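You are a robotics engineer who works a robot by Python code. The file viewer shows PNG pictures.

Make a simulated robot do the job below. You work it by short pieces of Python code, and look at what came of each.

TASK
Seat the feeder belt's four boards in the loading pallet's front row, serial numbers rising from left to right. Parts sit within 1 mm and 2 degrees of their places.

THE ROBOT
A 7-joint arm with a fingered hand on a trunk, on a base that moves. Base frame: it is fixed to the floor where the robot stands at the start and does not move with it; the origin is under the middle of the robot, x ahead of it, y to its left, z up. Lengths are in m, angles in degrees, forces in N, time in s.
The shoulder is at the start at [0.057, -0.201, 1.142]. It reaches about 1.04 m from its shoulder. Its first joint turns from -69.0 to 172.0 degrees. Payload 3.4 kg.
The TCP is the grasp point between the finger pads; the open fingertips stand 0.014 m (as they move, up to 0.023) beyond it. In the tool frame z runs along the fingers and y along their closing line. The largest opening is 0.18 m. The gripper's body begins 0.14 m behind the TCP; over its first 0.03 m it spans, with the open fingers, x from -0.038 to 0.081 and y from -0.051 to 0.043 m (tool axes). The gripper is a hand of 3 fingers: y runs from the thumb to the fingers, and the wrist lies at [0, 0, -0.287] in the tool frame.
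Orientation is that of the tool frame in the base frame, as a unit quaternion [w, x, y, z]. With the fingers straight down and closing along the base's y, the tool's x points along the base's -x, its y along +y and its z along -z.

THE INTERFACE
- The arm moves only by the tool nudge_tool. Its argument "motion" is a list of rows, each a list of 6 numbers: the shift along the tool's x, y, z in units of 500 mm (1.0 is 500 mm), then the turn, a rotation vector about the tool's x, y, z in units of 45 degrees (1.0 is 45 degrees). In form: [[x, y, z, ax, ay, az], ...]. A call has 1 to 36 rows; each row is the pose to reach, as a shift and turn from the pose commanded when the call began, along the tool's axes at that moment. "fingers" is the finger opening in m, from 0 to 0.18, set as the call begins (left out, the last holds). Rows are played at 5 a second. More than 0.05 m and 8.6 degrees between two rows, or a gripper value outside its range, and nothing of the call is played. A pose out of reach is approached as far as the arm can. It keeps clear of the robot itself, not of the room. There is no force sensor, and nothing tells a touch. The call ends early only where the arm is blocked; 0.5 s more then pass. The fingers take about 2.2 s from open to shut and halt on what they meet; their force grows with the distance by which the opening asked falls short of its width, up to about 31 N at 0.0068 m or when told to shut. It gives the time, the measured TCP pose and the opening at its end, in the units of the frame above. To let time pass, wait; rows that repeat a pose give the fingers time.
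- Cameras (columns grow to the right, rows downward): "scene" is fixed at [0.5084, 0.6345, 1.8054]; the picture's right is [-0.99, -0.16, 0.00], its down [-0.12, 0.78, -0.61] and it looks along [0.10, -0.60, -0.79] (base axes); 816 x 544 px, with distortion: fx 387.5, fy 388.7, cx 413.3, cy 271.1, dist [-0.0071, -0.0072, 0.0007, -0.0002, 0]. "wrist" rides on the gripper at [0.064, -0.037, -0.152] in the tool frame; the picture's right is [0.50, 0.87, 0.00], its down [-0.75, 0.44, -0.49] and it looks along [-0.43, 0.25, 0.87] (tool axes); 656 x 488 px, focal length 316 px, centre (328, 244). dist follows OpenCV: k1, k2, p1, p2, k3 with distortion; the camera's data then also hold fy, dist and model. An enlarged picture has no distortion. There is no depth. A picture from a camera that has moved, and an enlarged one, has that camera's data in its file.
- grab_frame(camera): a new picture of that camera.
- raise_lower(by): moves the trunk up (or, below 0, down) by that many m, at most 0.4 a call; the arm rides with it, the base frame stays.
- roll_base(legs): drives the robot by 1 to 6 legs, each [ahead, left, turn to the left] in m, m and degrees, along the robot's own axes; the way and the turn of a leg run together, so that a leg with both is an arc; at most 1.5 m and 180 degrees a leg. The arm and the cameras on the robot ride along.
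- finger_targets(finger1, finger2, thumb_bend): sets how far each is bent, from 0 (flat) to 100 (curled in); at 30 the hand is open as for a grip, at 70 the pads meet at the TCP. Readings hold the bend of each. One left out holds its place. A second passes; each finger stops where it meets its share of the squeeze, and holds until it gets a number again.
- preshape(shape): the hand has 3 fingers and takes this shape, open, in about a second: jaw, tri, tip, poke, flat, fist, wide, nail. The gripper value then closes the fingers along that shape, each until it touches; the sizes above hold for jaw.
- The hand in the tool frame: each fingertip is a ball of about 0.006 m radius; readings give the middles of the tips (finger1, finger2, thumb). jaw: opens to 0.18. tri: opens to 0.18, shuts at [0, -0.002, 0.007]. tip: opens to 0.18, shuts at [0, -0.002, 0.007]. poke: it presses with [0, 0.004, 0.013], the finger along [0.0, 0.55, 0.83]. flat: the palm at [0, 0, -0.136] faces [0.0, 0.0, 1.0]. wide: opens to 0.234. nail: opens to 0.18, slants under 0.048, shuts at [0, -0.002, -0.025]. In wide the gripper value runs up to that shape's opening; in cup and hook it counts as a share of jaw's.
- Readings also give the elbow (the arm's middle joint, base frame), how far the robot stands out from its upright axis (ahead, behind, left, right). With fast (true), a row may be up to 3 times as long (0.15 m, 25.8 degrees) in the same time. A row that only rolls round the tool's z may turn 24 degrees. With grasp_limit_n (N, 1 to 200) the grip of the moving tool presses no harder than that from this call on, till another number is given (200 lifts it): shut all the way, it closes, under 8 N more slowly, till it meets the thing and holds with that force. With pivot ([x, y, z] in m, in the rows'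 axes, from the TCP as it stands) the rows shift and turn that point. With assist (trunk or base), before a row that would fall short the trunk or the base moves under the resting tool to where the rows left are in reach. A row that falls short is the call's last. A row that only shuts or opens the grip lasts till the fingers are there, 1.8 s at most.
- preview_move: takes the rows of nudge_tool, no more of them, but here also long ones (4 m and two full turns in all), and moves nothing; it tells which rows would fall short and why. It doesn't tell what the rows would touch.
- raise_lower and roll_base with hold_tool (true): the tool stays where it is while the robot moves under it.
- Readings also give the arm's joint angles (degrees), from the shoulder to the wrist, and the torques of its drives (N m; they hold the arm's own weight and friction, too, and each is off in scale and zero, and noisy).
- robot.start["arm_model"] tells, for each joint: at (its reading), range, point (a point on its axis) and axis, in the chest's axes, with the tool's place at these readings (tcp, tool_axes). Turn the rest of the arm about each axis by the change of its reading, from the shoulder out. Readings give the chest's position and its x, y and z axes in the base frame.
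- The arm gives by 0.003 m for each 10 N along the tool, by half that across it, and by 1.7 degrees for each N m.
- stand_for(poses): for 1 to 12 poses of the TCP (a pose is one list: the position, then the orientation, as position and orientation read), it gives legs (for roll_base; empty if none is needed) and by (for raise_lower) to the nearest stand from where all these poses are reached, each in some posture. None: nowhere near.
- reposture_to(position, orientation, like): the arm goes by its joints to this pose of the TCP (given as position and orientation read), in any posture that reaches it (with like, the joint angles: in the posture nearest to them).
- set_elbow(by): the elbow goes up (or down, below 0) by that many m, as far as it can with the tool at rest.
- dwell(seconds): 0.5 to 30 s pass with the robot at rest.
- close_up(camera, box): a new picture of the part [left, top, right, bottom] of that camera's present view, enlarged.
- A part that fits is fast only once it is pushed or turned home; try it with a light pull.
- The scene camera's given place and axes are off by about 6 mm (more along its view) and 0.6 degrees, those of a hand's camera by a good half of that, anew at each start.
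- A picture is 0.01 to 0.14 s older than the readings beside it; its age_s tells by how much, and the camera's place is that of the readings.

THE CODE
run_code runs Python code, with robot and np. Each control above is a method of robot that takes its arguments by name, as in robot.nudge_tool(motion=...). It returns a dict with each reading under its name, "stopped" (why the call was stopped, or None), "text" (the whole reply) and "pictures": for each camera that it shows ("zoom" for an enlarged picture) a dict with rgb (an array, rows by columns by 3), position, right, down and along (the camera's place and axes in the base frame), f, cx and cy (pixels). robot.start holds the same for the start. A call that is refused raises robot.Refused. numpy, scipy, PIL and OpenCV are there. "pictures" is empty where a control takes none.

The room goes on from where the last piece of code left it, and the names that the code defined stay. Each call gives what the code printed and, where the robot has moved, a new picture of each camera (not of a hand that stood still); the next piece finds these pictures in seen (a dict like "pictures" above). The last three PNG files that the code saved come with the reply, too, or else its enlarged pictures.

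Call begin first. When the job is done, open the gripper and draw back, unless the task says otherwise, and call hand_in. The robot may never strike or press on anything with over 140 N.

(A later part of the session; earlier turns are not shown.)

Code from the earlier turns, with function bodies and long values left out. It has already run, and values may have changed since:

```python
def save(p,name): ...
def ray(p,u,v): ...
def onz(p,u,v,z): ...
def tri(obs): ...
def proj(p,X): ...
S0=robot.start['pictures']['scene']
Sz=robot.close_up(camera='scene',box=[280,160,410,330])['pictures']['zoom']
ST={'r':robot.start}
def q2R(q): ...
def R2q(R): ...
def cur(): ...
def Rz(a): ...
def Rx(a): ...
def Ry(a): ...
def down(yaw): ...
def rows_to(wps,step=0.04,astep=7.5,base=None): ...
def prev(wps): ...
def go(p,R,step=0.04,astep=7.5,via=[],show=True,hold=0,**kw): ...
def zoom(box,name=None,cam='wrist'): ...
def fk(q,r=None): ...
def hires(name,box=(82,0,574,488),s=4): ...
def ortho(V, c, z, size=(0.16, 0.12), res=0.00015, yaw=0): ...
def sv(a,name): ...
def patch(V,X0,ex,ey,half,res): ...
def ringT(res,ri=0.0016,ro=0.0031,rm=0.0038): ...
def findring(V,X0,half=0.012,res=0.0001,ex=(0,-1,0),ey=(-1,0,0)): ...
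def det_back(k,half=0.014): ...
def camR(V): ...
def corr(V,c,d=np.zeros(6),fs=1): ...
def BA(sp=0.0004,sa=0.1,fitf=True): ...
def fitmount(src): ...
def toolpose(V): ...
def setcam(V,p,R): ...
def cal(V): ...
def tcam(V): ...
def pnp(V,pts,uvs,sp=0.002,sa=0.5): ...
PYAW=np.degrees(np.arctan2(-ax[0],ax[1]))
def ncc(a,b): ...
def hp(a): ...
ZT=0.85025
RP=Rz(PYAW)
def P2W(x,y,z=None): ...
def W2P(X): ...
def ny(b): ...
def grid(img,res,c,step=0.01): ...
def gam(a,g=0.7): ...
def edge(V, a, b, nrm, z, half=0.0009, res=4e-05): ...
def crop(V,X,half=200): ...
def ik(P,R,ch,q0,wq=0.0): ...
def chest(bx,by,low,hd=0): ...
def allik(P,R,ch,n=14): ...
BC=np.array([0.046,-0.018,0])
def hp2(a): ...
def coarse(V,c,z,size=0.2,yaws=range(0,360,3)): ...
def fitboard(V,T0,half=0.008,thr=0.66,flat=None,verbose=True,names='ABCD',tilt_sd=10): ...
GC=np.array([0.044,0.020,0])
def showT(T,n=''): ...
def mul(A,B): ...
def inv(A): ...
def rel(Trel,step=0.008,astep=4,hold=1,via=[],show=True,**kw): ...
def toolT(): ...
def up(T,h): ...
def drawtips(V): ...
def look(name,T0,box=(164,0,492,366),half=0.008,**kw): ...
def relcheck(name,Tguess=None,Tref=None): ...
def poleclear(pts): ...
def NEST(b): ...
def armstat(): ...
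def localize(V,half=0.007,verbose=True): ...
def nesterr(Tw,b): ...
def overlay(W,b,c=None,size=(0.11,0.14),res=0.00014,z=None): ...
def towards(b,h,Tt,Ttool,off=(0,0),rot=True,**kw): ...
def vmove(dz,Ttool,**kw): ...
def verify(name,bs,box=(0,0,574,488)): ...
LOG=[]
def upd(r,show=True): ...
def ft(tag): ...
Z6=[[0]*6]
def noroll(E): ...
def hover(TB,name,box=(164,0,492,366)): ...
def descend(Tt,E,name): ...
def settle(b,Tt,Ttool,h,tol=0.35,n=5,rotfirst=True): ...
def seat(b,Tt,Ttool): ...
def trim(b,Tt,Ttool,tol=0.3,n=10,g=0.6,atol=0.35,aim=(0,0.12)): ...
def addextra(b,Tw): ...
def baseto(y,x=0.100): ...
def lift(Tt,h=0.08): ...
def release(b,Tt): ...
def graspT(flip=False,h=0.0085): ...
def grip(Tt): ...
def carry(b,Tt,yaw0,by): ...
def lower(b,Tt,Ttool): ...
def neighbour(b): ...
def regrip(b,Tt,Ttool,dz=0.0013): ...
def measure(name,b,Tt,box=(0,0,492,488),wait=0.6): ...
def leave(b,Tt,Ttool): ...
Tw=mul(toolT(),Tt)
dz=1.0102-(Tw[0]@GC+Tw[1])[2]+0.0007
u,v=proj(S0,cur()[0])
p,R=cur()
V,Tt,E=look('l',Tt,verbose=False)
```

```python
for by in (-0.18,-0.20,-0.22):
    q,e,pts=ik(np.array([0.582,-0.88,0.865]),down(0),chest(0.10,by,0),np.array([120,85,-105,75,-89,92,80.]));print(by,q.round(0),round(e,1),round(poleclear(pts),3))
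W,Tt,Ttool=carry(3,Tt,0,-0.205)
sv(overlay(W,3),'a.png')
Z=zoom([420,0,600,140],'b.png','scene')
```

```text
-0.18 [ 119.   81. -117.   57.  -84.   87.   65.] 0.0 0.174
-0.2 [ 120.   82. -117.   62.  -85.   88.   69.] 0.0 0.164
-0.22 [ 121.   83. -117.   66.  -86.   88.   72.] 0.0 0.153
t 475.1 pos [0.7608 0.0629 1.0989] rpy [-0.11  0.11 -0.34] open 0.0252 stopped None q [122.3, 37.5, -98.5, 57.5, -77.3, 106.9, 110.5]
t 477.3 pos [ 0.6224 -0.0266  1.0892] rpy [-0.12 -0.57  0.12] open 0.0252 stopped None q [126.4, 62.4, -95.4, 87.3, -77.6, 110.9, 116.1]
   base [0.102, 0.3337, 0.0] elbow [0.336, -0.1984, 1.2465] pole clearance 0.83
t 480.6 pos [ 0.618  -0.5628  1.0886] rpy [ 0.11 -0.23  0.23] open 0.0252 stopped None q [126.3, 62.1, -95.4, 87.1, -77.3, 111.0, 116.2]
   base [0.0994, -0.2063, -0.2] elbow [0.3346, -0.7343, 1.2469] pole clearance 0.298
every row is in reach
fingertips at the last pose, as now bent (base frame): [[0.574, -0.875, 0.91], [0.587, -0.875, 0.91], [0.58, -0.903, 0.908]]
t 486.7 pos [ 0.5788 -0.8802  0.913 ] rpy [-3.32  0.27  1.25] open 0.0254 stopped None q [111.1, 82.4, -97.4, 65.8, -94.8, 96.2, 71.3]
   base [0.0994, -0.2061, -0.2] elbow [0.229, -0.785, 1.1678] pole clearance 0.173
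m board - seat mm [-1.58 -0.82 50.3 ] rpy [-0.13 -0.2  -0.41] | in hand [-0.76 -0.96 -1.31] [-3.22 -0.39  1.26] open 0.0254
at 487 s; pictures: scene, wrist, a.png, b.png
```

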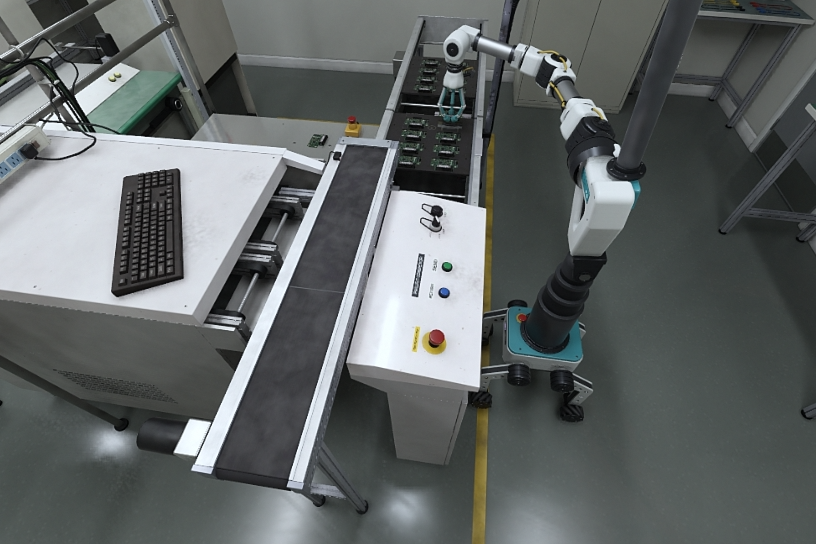

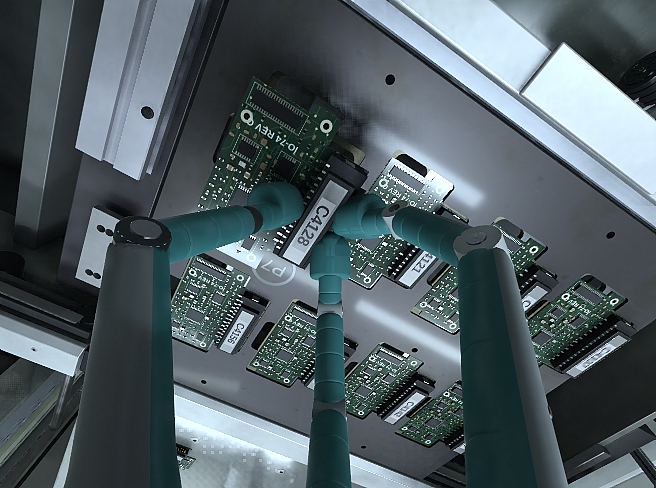

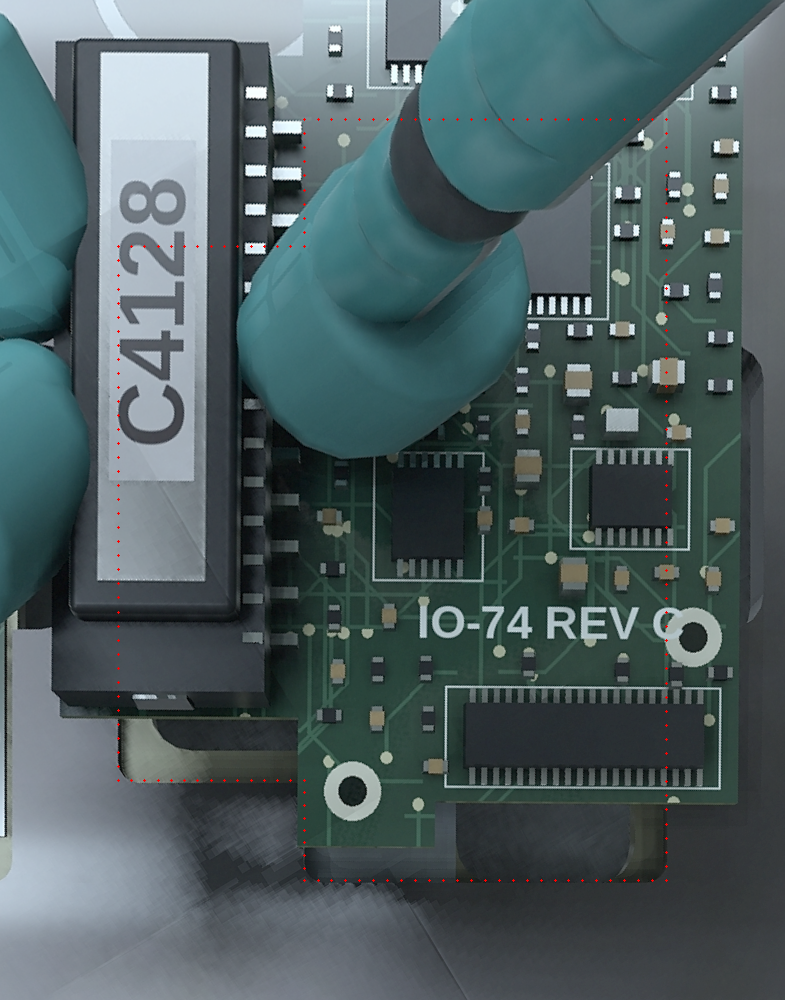

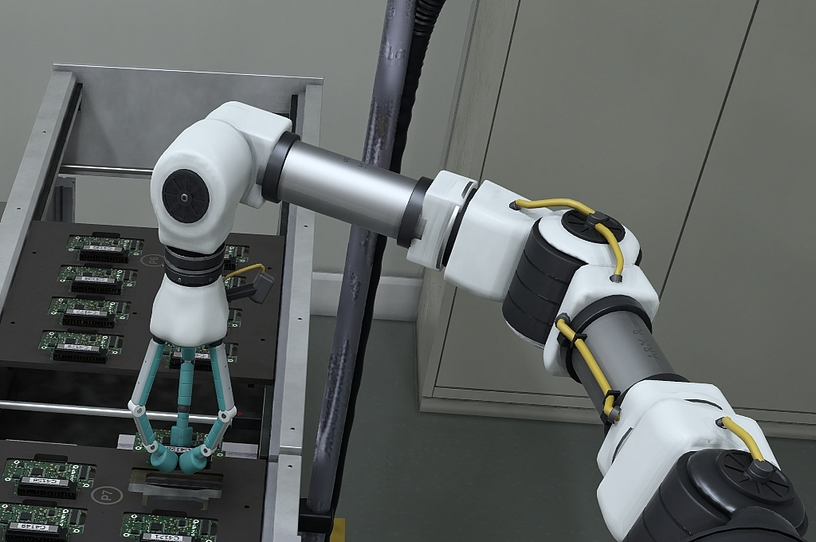

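```python
towards(3,0.014,Tt,Ttool);W,Tt,Ttool=measure('m',3,Tt,wait=0.8)
Tt,Ttool=settle(3,Tt,Ttool,0.0060,tol=0.6)
def tilted(b,h,roll,Tt,Ttool,off=(0,0)):
    N=NEST(b);Rn=N[0]@Rx(roll);c=N[0]@BC+N[1]+N[0]@np.array([off[0],off[1],h])
    rel(mul(inv(Ttool),mul((Rn,c-Rn@BC),inv(Tt))),step=0.002,show=False)
    return measure('m',b,Tt,wait=0.8)
W,Tt,Ttool=tilted(3,0.005,1.0,Tt,Ttool,(0,0.0002))
e,a=nesterr(mul(Ttool,Tt),3)
if max(abs(e[:2]))<0.8 and abs(a[2])<0.5:
    W,Tt,Ttool=tilted(3,0.0008,1.0,Tt,Ttool,(0,0.0002))
sv(overlay(ST['W'],3),'a.png')
```

```text
t 490.0 pos [ 0.5818 -0.8802  0.8768] rpy [-2.74  0.38  1.71] open 0.0254 stopped None q [106.8, 82.2, -98.5, 65.0, -92.6, 91.4, 70.6]
m board - seat mm [ 1.15 -0.8  13.1 ] rpy [0.48 0.04 0.09] | in hand [-0.78 -0.96 -1.31] [-3.24 -0.36  1.26] open 0.0254
m board - seat mm [-0.07 -0.    6.4 ] rpy [0.05 0.02 0.09] | in hand [-0.77 -0.97 -1.32] [-3.25 -0.36  1.26] open 0.0254
m board - seat mm [-0.09 -0.08  6.04] rpy [0.55 0.13 0.08] | in hand [-0.78 -0.94 -1.27] [-3.19 -0.38  1.26] open 0.0254
m board - seat mm [-0.13 -0.04  0.43] rpy [ 0.63  0.01 -0.03] | in hand [-0.83 -0.87 -1.29] [-2.75 -0.16  1.35] open 0.0254
at 496 s; pictures: scene, wrist, a.png
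```

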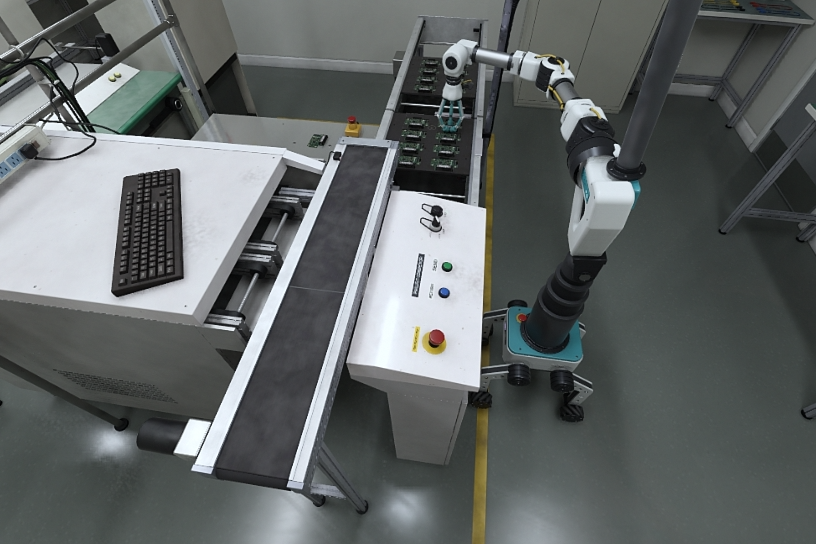

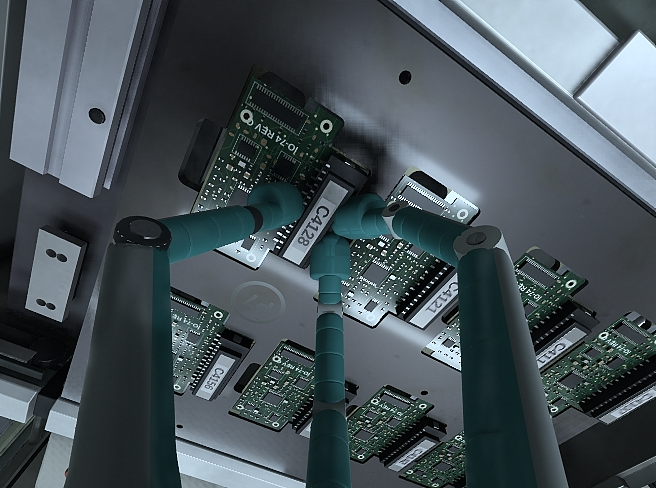

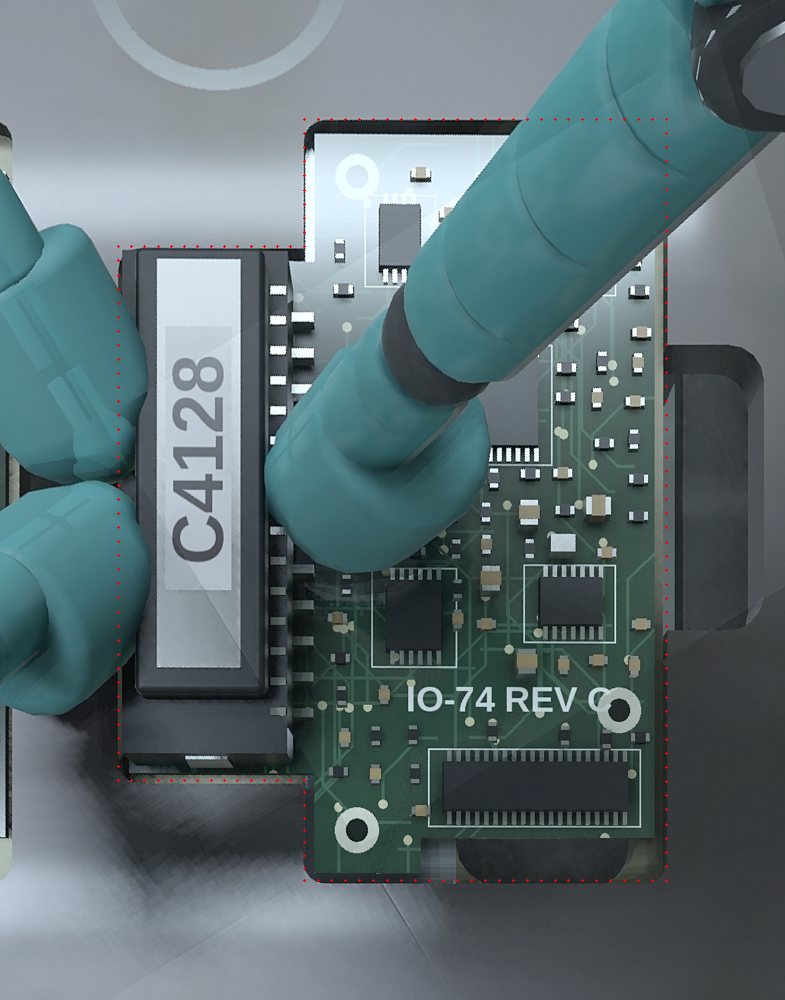

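```python
for f in [0.029,0.033]:
    upd(robot.nudge_tool(motion=Z6*3,fingers=f),False);W,Tt,Ttool=measure('m',3,Tt,wait=0.8);ft('ease')
Tt,Ttool=release(3,Tt)
sv(overlay(ST['W'],3),'a.png')
```

```text
m board - seat mm [ 0.26 -0.77  0.19] rpy [0.19 0.03 0.57] | in hand [-0.61 -1.46 -0.8 ] [-2.27 -0.14  0.76] open 0.0294
ease 497.6 open 0.0294 [69.0, 68.0, 62.0] [[8.4, 7.2, 4.8], [-9.2, 6.3, 5.5], [0.1, -23.4, 7.0]]
m board - seat mm [ 0.19 -1.14  0.1 ] rpy [-0.05  0.02  0.31] | in hand [-0.72 -1.78 -0.37] [-2.05 -0.14  1.03] open 0.0315
ease 499.4 open 0.0315 [68.0, 68.0, 62.0] [[9.3, 8.1, 3.7], [-10.0, 7.9, 4.7], [0.1, -25.0, 7.4]]
m board - seat mm [ 0.2  -1.18  0.08] rpy [-0.04  0.03  0.32] | in hand [-0.72 -1.78 -0.24] [-2.05 -0.14  1.02] open 0.0374
0.037 501.4 open 0.0374 [62.0, 62.0, 62.0] [[20.5, 11.6, 7.4], [-21.0, 12.7, 7.3], [0.1, -25.0, 7.4]]
m board - seat mm [ 0.2  -1.18  0.08] rpy [-0.19 -0.03  0.32] | in hand [-0.91 -1.94  0.33] [-1.85 -0.27  1.03] open 0.05
0.05 504.5 open 0.05 [59.0, 59.0, 59.0] [[27.1, 15.8, 6.6], [-26.6, 16.0, 7.0], [-0.1, -31.3, 7.1]]
at 504 s; pictures: scene, wrist, a.png
```

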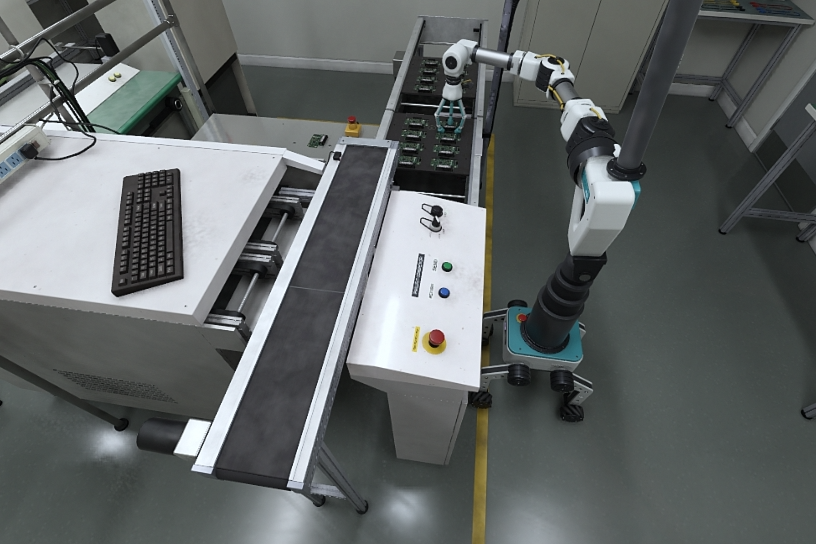

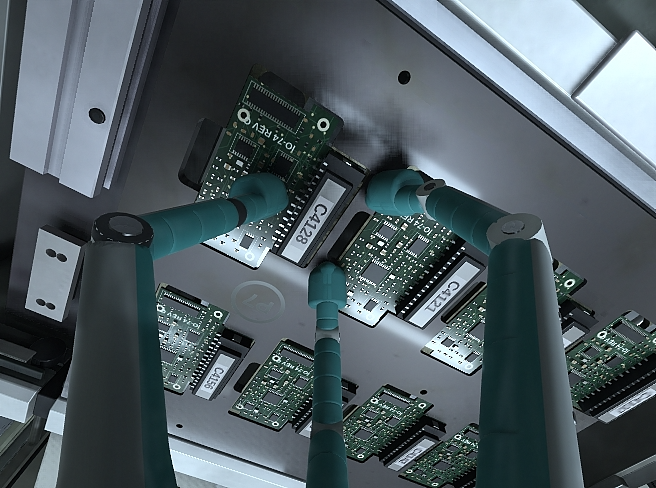

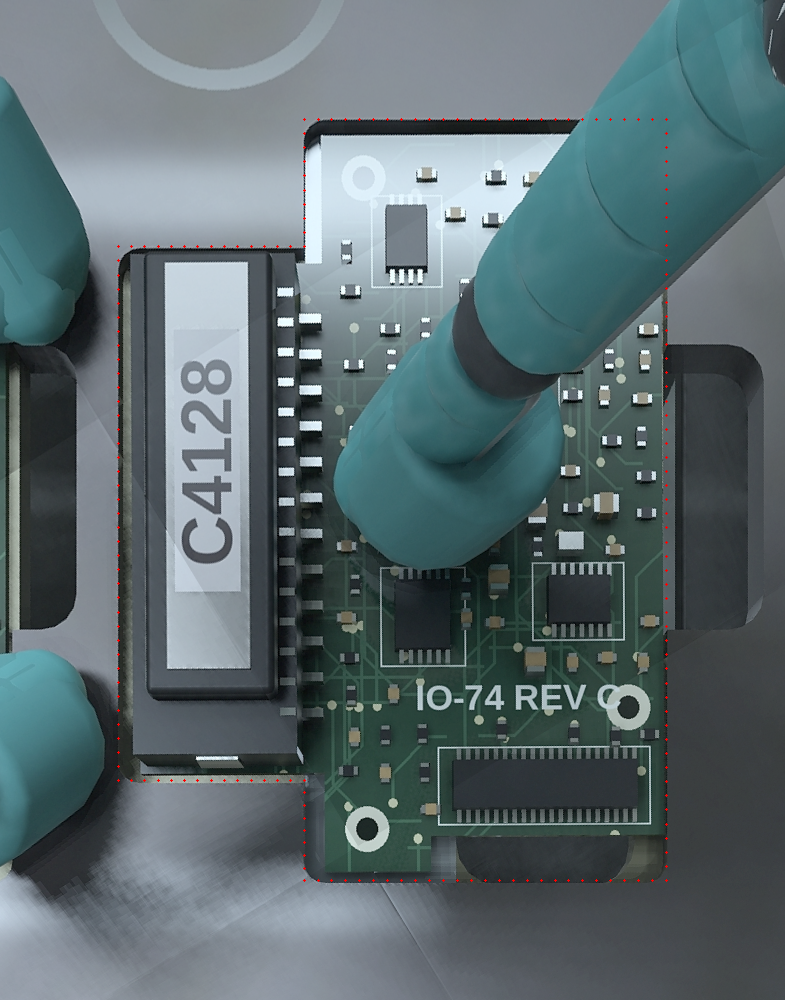

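```python
def regrip(b,Tt,Ttool,dz=0.0013):
    Tw=mul(Ttool,Tt);G=mul(Tw,graspT());Rg=Rz(0.0)@RP@down(0)
    rel(mul(inv(Ttool),(Rg,G[1]+RP@np.array([0,-0.0008,dz]))),step=0.002,show=False)
    W,Tt,Ttool=measure('m',b,inv(graspT()),wait=0.8)
    for f in [0.040,0.033,0.029]: upd(robot.nudge_tool(motion=Z6*3,fingers=f),False)
    W,Tt,Ttool=measure('m',b,Tt,wait=0.8);ft('light')
    return Tt,Ttool
def finish(b,Tt,Ttool):
    Tt,Ttool=regrip(b,Tt,Ttool)
    Tt,Ttool,ok=trim(b,Tt,Ttool,aim=(0,0.15),n=8)
    print(ok)
    if ok:
        upd(robot.nudge_tool(motion=Z6*3,fingers=0.033),False);W,Tt,Ttool=measure('m',b,Tt,wait=0.8)
        Tt,Ttool=release(b,Tt)
    return Tt,Ttool,ok
Tt,Ttool,ok=finish(3,Tt,Ttool)
sv(overlay(ST['W'],3),'a.png')
```

```text
m board - seat mm [ 0.22 -1.18  0.04] rpy [-0.02  0.02  0.33] | in hand [0.58 1.11 0.72] [ 0.07 -0.04 -0.38] open 0.0498
m board - seat mm [ 0.25 -1.56  0.14] rpy [ 0.08  0.   -0.01] | in hand [0.21 0.72 0.46] [-0.03 -0.07 -0.06] open 0.0294
light 510.8 open 0.0294 [66.0, 66.0, 63.0] [[13.8, 9.0, 6.1], [-13.8, 9.0, 6.0], [-0.2, -20.9, 5.8]]
m board - seat mm [ 0.05 -0.73  0.05] rpy [-0.09  0.01  0.23] | in hand [ 0.09 -0.06  0.35] [ 0.14 -0.06 -0.29] open 0.03
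m board - seat mm [-0.01 -0.55  0.07] rpy [-0.1   0.01  0.03] | in hand [-0.04  0.14  0.42] [ 0.12 -0.05 -0.07] open 0.0303
m board - seat mm [-0.59  1.12  0.04] rpy [-0.06  0.02 -0.16] | in hand [-0.05  0.87  0.96] [ 0.09 -0.04  0.11] open 0.0259
m board - seat mm [0.47 0.5  0.07] rpy [-0.1   0.02  0.12] | in hand [0.15 0.86 0.81] [ 0.14 -0.04 -0.17] open 0.0273
m board - seat mm [0.46 0.07 0.06] rpy [-0.02  0.02  0.12] | in hand [-0.    0.58  0.88] [ 0.06 -0.04 -0.17] open 0.0273
m board - seat mm [0.26 0.02 0.05] rpy [-0.01  0.03  0.16] | in hand [0.04 0.66 1.01] [ 0.06 -0.04 -0.21] open 0.0272
True
m board - seat mm [0.24 0.04 0.05] rpy [-0.02  0.03  0.13] | in hand [0.01 0.7  0.91] [ 0.07 -0.04 -0.19] open 0.0319
m board - seat mm [0.24 0.03 0.04] rpy [-0.01  0.02  0.13] | in hand [0.02 0.69 0.9 ] [ 0.06 -0.05 -0.19] open 0.0357
0.037 526.7 open 0.0357 [62.0, 62.0, 62.0] [[20.7, 12.8, 8.5], [-21.3, 13.0, 7.5], [-0.3, -25.4, 6.2]]
m board - seat mm [0.25 0.04 0.03] rpy [-0.06  0.01  0.13] | in hand [0.02 0.7  0.94] [ 0.12 -0.05 -0.18] open 0.0486
0.05 529.5 open 0.0486 [59.0, 59.0, 59.0] [[26.9, 15.0, 7.8], [-27.2, 16.2, 7.8], [0.0, -30.9, 7.7]]
at 530 s; pictures: scene, wrist, a.png
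```

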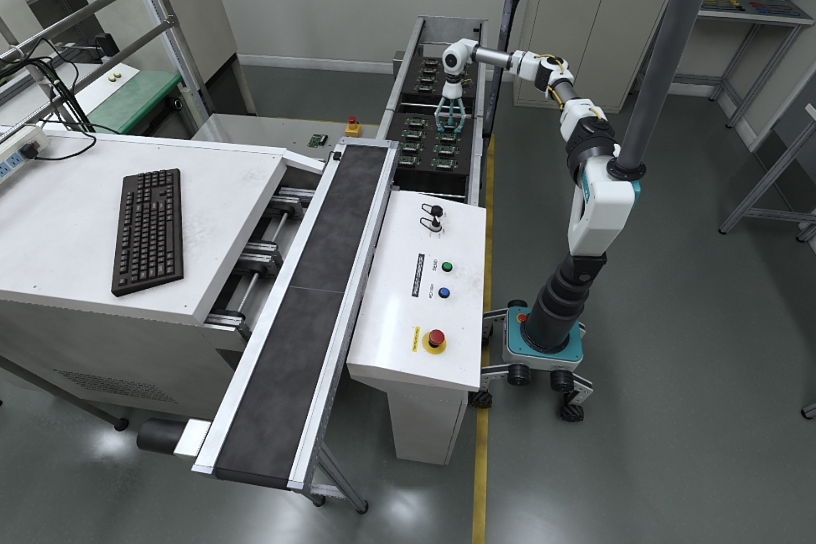

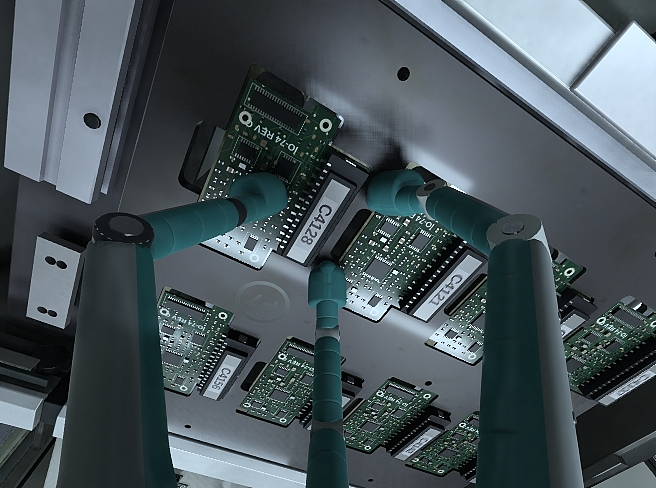

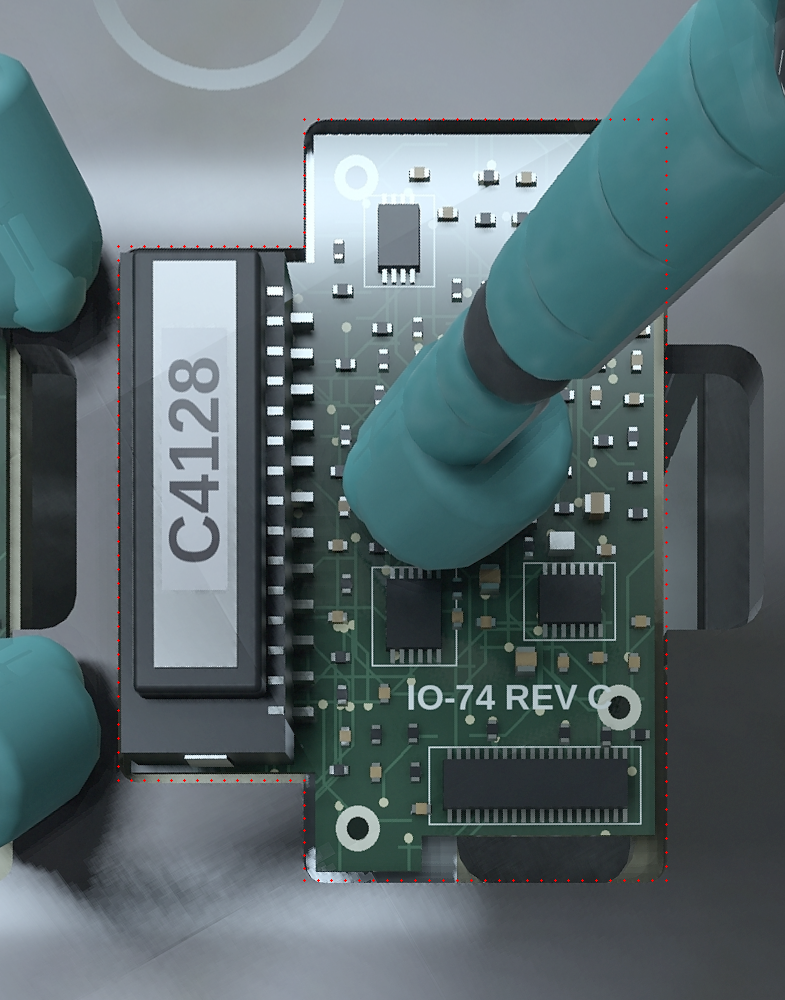

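```python
leave(3,Tt,Ttool)
W,o3=verify('v3',[1,2,3])
go([0.59,-0.66,0.945],down(-15),step=0.03,hold=1)
W,o=verify('v3b',[0,1])
sv(overlay(W,0),'a.png')
```

```text
t 531.5 pos [ 0.5803 -0.8793  0.8942] rpy [0.11 0.11 0.23] open 0.0486 stopped None q [106.8, 81.8, -96.0, 62.3, -90.9, 94.2, 69.7]
t 533.2 pos [ 0.5914 -0.8505  0.9465] rpy [ -0.11  -0.01 -14.95] open 0.1592 stopped None q [110.6, 80.3, -92.5, 65.5, -93.1, 101.0, 89.4]
loc [(0, 'A'), (0, 'B'), (0, 'C'), (0, 'D'), (1, 'A'), (1, 'B'), (1, 'C'), (1, 'D'), (2, 'B'), (2, 'C'), (2, 'D'), (3, 'A'), (3, 'B'), (3, 'C'), (3, 'D')] [ 0.44  0.79 -0.51] [-0.02 -0.03  0.13] rms 0.048
rings [('A', 0.92), ('B', 0.79), ('C', 0.85)] rms 0.0
nest 1 board - seat mm [ 0.08 -0.33  0.24] rpy [0.11 0.19 0.04]
rings [('A', 0.92), ('B', 0.75), ('C', 0.86), ('D', 0.84)] rms 0.073
nest 2 board - seat mm [ 0.05 -0.17  0.26] rpy [-0.12  0.13 -0.01]
rings [('A', 0.92), ('B', 0.8), ('C', 0.89), ('D', 0.95)] rms 0.022
nest 3 board - seat mm [0.26 0.07 0.08] rpy [0.03 0.04 0.14]
t 535.8 pos [ 0.5894 -0.6591  0.9451] rpy [ -0.21  -0.14 -14.95] open 0.1592 stopped None q [106.9, 77.8, -90.1, 93.2, -87.8, 100.1, 120.2]
loc [(0, 'B'), (0, 'C'), (0, 'D'), (1, 'A'), (1, 'B'), (1, 'C'), (1, 'D'), (2, 'A'), (2, 'D'), (3, 'D')] [ 0.16 -0.1  -0.37] [-0.01 -0.04  0.11] rms 0.063
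rings [('A', 0.92), ('B', 0.75), ('C', 0.87), ('D', 0.82)] rms 0.025
nest 0 board - seat mm [0.25 0.35 0.19] rpy [-0.02  0.17  0.58]
rings [('A', 0.92), ('B', 0.8), ('C', 0.88), ('D', 0.95)] rms 0.039
nest 1 board - seat mm [ 0.11 -0.2   0.07] rpy [ 0.04  0.05 -0.02]
at 536 s; pictures: scene, wrist, a.png
```

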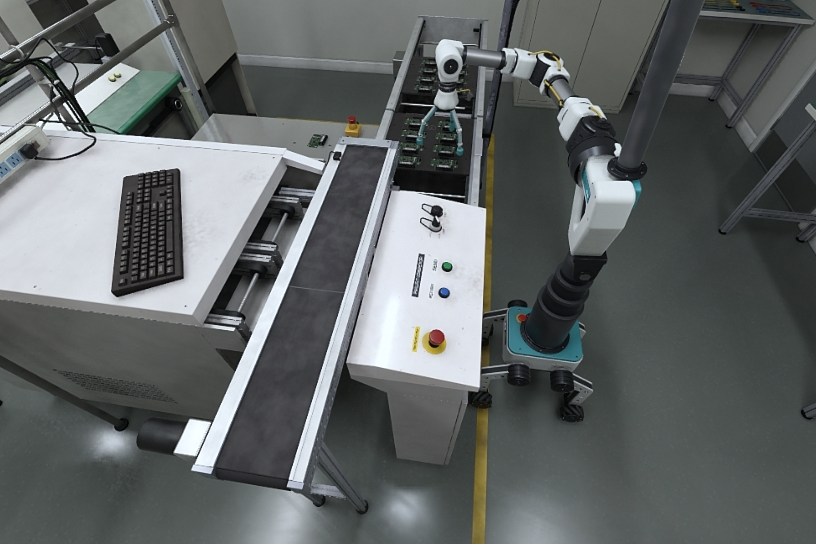

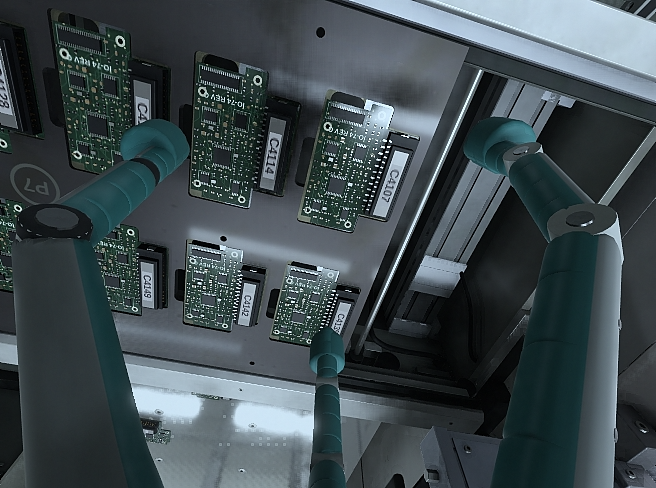

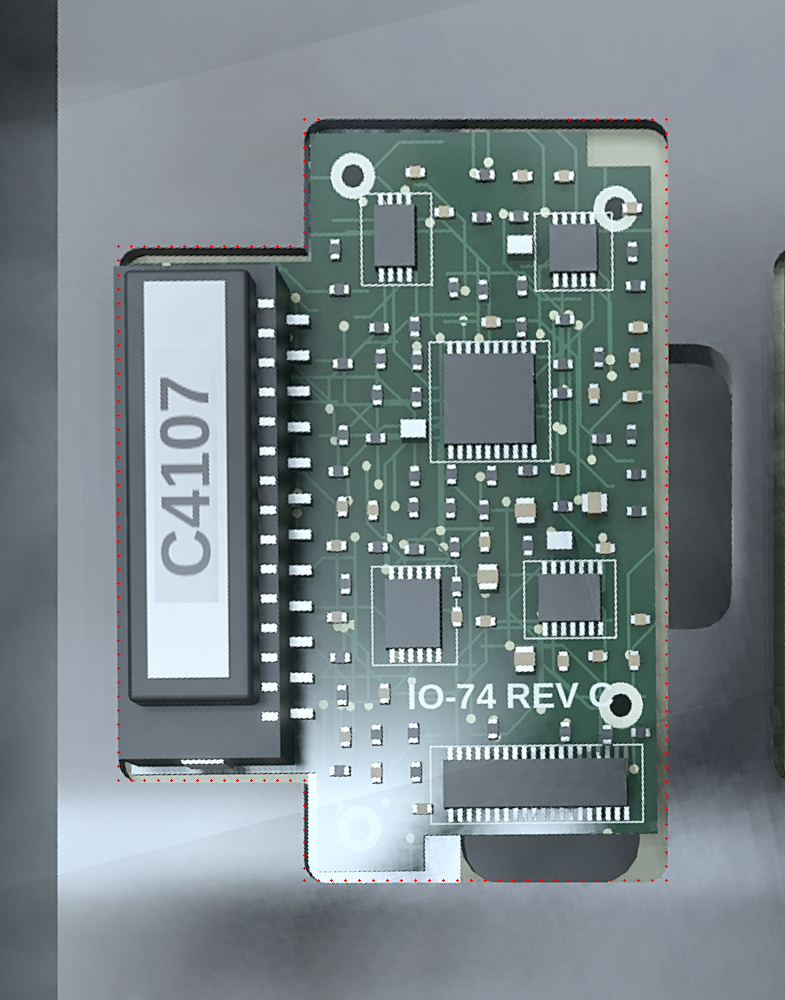

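```python
V,Tt,E=hover(o[0],'h')
W,Tt,Ttool=measure('m',0,Tt,wait=0.5)
Tt,Ttool,ok=finish(0,Tt,Ttool)
sv(overlay(ST['W'],0),'a.png')
```

```text
t 538.8 pos [ 0.581  -0.6044  0.8869] rpy [-0.23  0.35  0.69] open 0.0503 stopped None q [102.5, 76.2, -93.9, 100.8, -88.6, 92.2, 113.6]
rings [('A', 0.89), ('C', 0.89), ('D', 0.93)] rms 0.0
h to grasp [ 1.31 -0.79 22.35] [-0.06 -0.22 -0.23] tips [[0.0268, 0.016, 0.0061], [-0.0264, 0.0146, 0.007], [-0.0005, -0.0323, 0.0071]]
m board - seat mm [0.22 0.36 0.14] rpy [-0.06  0.02  0.58] | in hand [ 1.31 -0.82 22.33] [-0.1  -0.21 -0.24] open 0.0511
m board - seat mm [0.23 0.37 0.09] rpy [-0.08  0.01  0.57] | in hand [-0.29  1.39  1.11] [ 0.04  0.22 -0.22] open 0.0511
m board - seat mm [0.18 0.7  0.09] rpy [-0.07  0.01  0.8 ] | in hand [0.02 1.63 1.12] [ 0.03  0.22 -0.44] open 0.0273
light 547.7 open 0.0273 [65.0, 64.0, 64.0] [[14.6, 10.9, 7.2], [-16.2, 11.6, 7.6], [-0.6, -20.4, 8.2]]
m board - seat mm [0.03 0.45 0.09] rpy [-0.1   0.02 -0.46] | in hand [-0.21  1.65  1.28] [0.11 0.18 0.32] open 0.0291
m board - seat mm [-0.04 -0.11  0.08] rpy [-0.06  0.01 -0.15] | in hand [-0.22  1.63  1.34] [0.08 0.17 0.  ] open 0.0291
True
m board - seat mm [-0.03 -0.28  0.1 ] rpy [-0.05  0.03  0.09] | in hand [-0.04  1.43  1.31] [ 0.06  0.19 -0.24] open 0.0347
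m board - seat mm [-0.03 -0.28  0.09] rpy [-0.06  0.02  0.09] | in hand [-0.05  1.45  1.34] [ 0.08  0.18 -0.23] open 0.0381
0.037 554.9 open 0.0381 [62.0, 62.0, 61.0] [[20.3, 11.3, 6.9], [-20.5, 12.3, 7.6], [-0.1, -25.0, 6.9]]
m board - seat mm [-0.05 -0.34  0.13] rpy [-0.02  0.03  0.12] | in hand [-0.04  1.45  1.33] [ 0.06  0.19 -0.24] open 0.0501
0.05 557.5 open 0.0501 [59.0, 59.0, 59.0] [[26.8, 15.1, 7.2], [-26.2, 15.3, 7.0], [0.0, -31.0, 7.1]]
at 558 s; pictures: scene, wrist, a.png
```

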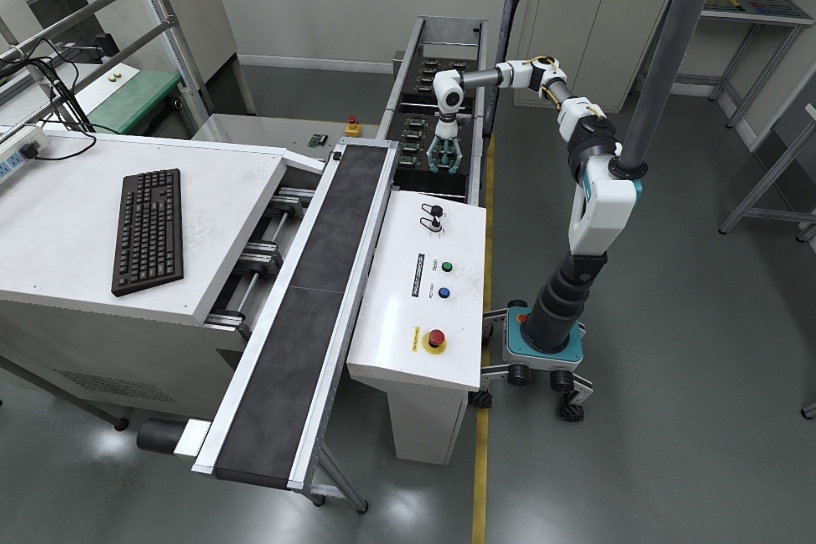

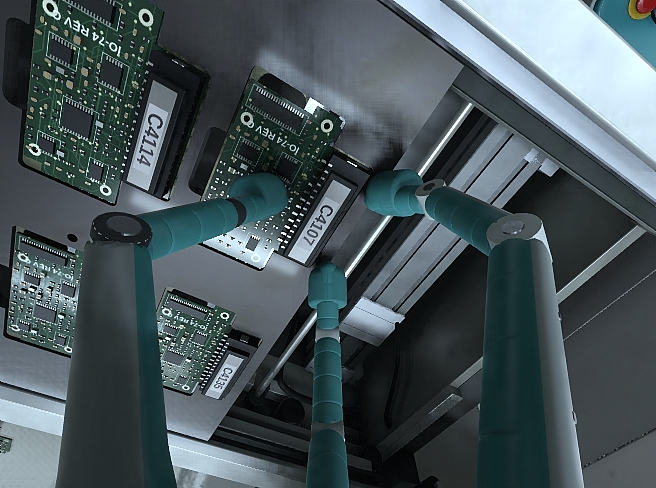

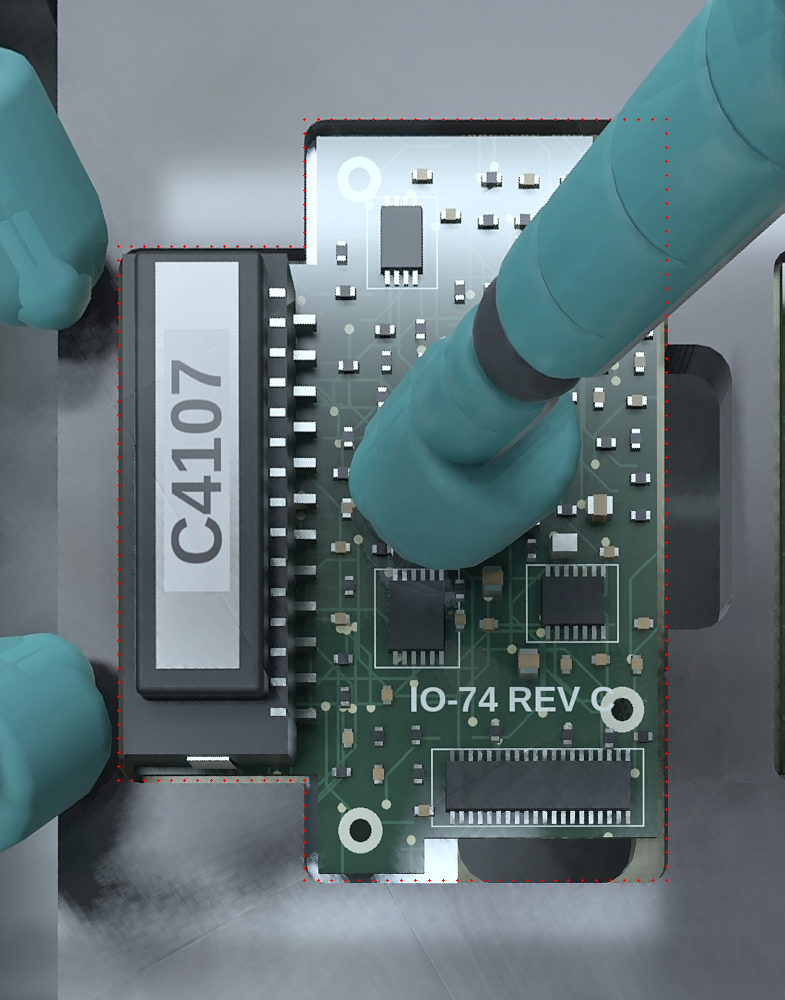

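```python
E=mul(Tt,graspT());M=Ttool[0].T;s=np.array([0,E[1][1]+0.0008,0])
rel((np.eye(3),s+M@np.array([0,0,0.035])),via=[(np.eye(3),s+M@np.array([0,0,0.0015]))]*2,step=0.005)
go([0.59,-0.66,0.95],down(-15),step=0.02,fingers=0.18,hold=6,via=[([0.585,-0.61,0.93],down(0))])
W,o=verify('f1',[0,1])
go([0.60,-0.77,1.03],down(-20),step=0.03,hold=1);armstat()
W,o=verify('f2',[0,1,2,3],box=(82,0,574,488))
sv(gam(ortho(W,P2W(-0.028,-0.005),ZT,(0.42,0.30),0.0003,PYAW)),'a.png')
```

```text
t 559.8 pos [ 0.5797 -0.6045  0.9002] rpy [-0.   -0.23  0.11] open 0.0501 stopped None q [102.5, 76.7, -91.9, 101.2, -88.2, 93.7, 114.0]
t 562.0 pos [ 0.5887 -0.6591  0.9505] rpy [  0.34   0.04 -14.59] open 0.1798 stopped None q [105.4, 77.9, -88.1, 92.7, -87.5, 100.6, 119.4]
loc [(0, 'A'), (0, 'B'), (0, 'C'), (0, 'D'), (1, 'A'), (1, 'B'), (1, 'C'), (1, 'D'), (2, 'A'), (2, 'D'), (3, 'D')] [ 0.78 -0.73 -0.62] [ 0.05 -0.04  0.09] rms 0.068
rings [('A', 0.92), ('B', 0.75), ('C', 0.87), ('D', 0.87)] rms 0.02
nest 0 board - seat mm [-0.03 -0.3   0.32] rpy [-0.06  0.21  0.1 ]
rings [('A', 0.92), ('B', 0.79), ('C', 0.89), ('D', 0.94)] rms 0.049
nest 1 board - seat mm [ 0.1  -0.18  0.09] rpy [ 0.03  0.03 -0.02]
t 564.2 pos [ 0.5994 -0.7707  1.0305] rpy [  0.     0.   -19.92] open 0.1798 stopped None q [109.8, 75.9, -82.1, 72.6, -93.7, 111.3, 105.9]
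   base [0.0994, -0.2061, -0.2] elbow [0.2636, -0.7743, 1.1967] pole clearance 0.213
loc [(0, 'A'), (0, 'B'), (0, 'C'), (0, 'D'), (1, 'A'), (1, 'C'), (1, 'D'), (2, 'A'), (2, 'B'), (2, 'C'), (2, 'D'), (3, 'A'), (3, 'B'), (3, 'C'), (3, 'D')] [ 1.58 -0.12  0.21] [-0.04  0.01  0.02] rms 0.045
rings [('A', 0.92), ('B', 0.81), ('D', 0.87)] rms 0.0
nest 0 board - seat mm [ 0.01 -0.37  0.15] rpy [0.17 0.14 0.17]
rings [('A', 0.92), ('B', 0.78), ('C', 0.83), ('D', 0.76)] rms 0.03
nest 1 board - seat mm [ 0.1  -0.25  0.22] rpy [ 0.02  0.16 -0.  ]
rings [('A', 0.92), ('B', 0.83), ('C', 0.89), ('D', 0.95)] rms 0.023
nest 2 board - seat mm [ 0.11 -0.12  0.07] rpy [-0.    0.02 -0.02]
rings [('A', 0.92), ('C', 0.89), ('D', 0.95)] rms 0.0
nest 3 board - seat mm [ 0.28  0.04 -0.02] rpy [-0.07 -0.06  0.15]
at 565 s; pictures: scene, wrist, a.png
```

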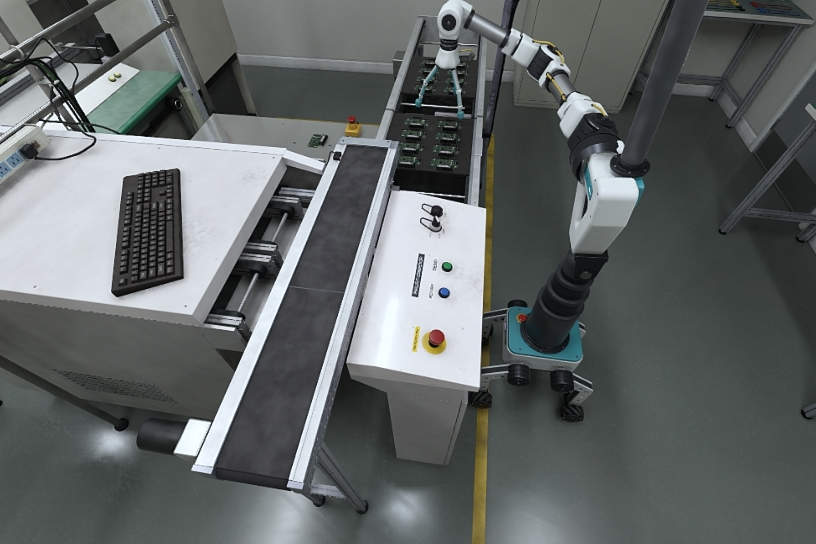

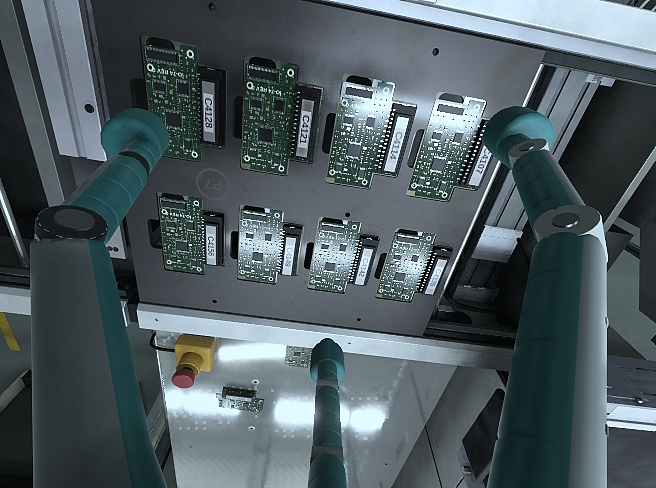

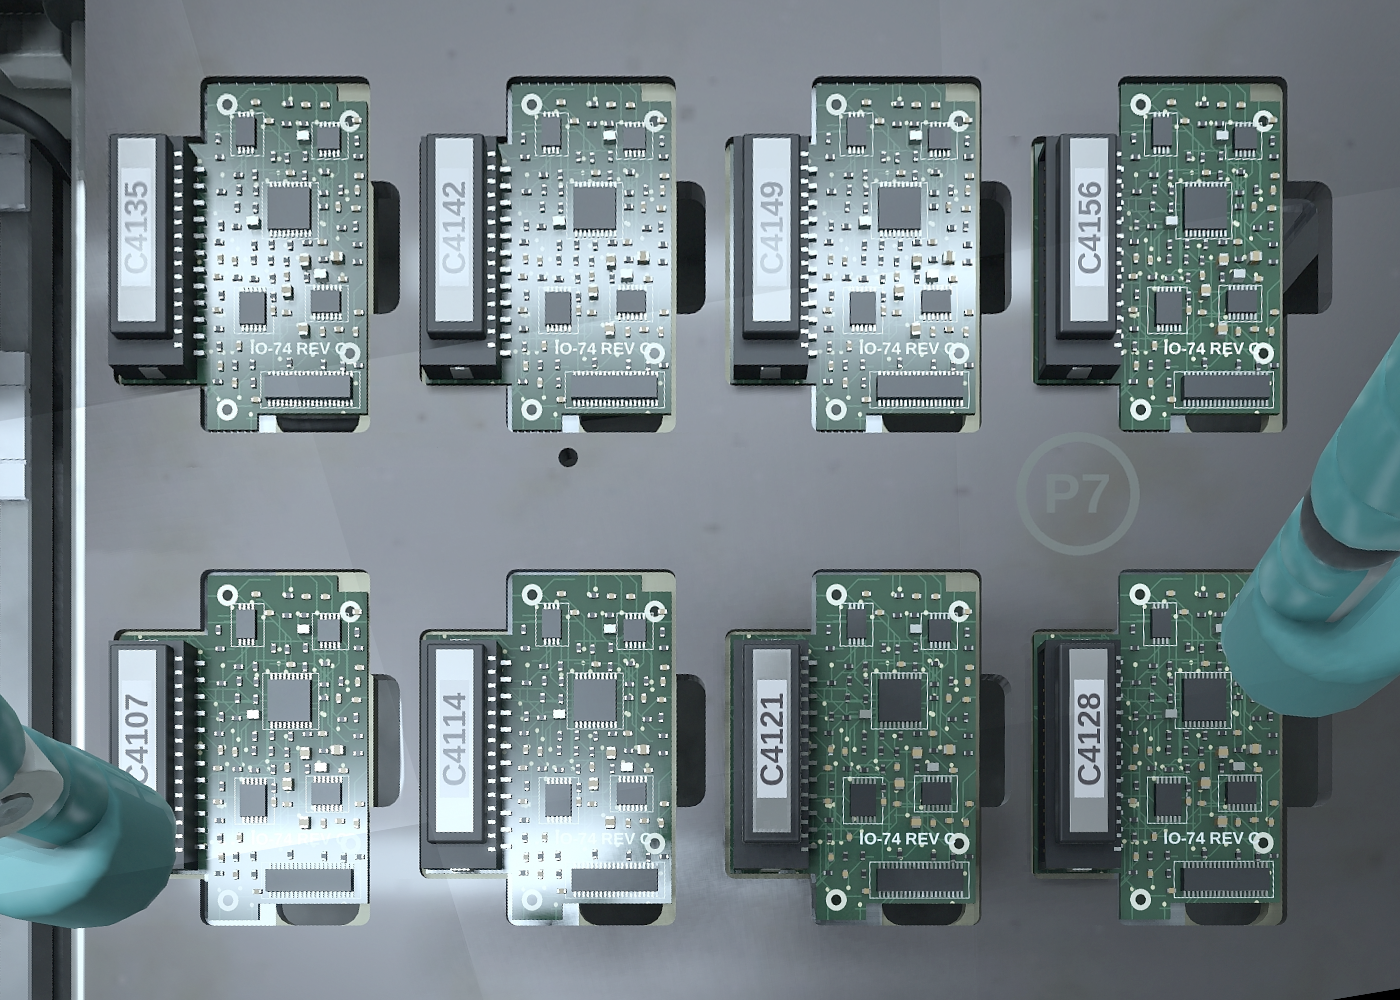

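```python
wps=[([0.60,-0.62,1.08],down(0)),([0.58,-0.50,1.12],down(0))]
prev(wps)
go(*wps[1],via=wps[:1],step=0.03,hold=1)
upd(robot.dwell(seconds=2),False)
Z=zoom([280,160,410,330],None,'scene');Z2=zoom([385,105,480,180],None,'scene')
sv(np.hstack([Sz['rgb'],Z['rgb']]),'a.png');sv(Z2['rgb'],'b.png')
print([l['stopped'] for l in LOG if l.get('stopped')])
```

```text
every row is in reach
fingertips at the last pose, as now bent (base frame): [[0.501, -0.452, 1.112], [0.668, -0.452, 1.112], [0.583, -0.596, 1.112]]
t 567.6 pos [ 0.5834 -0.5     1.1199] rpy [ 0.11  0.23 -0.23] open 0.1798 stopped None q [129.3, 58.9, -98.0, 93.8, -71.1, 109.6, 127.0]
[]
at 570 s; pictures: scene, wrist, a.png, b.png
```

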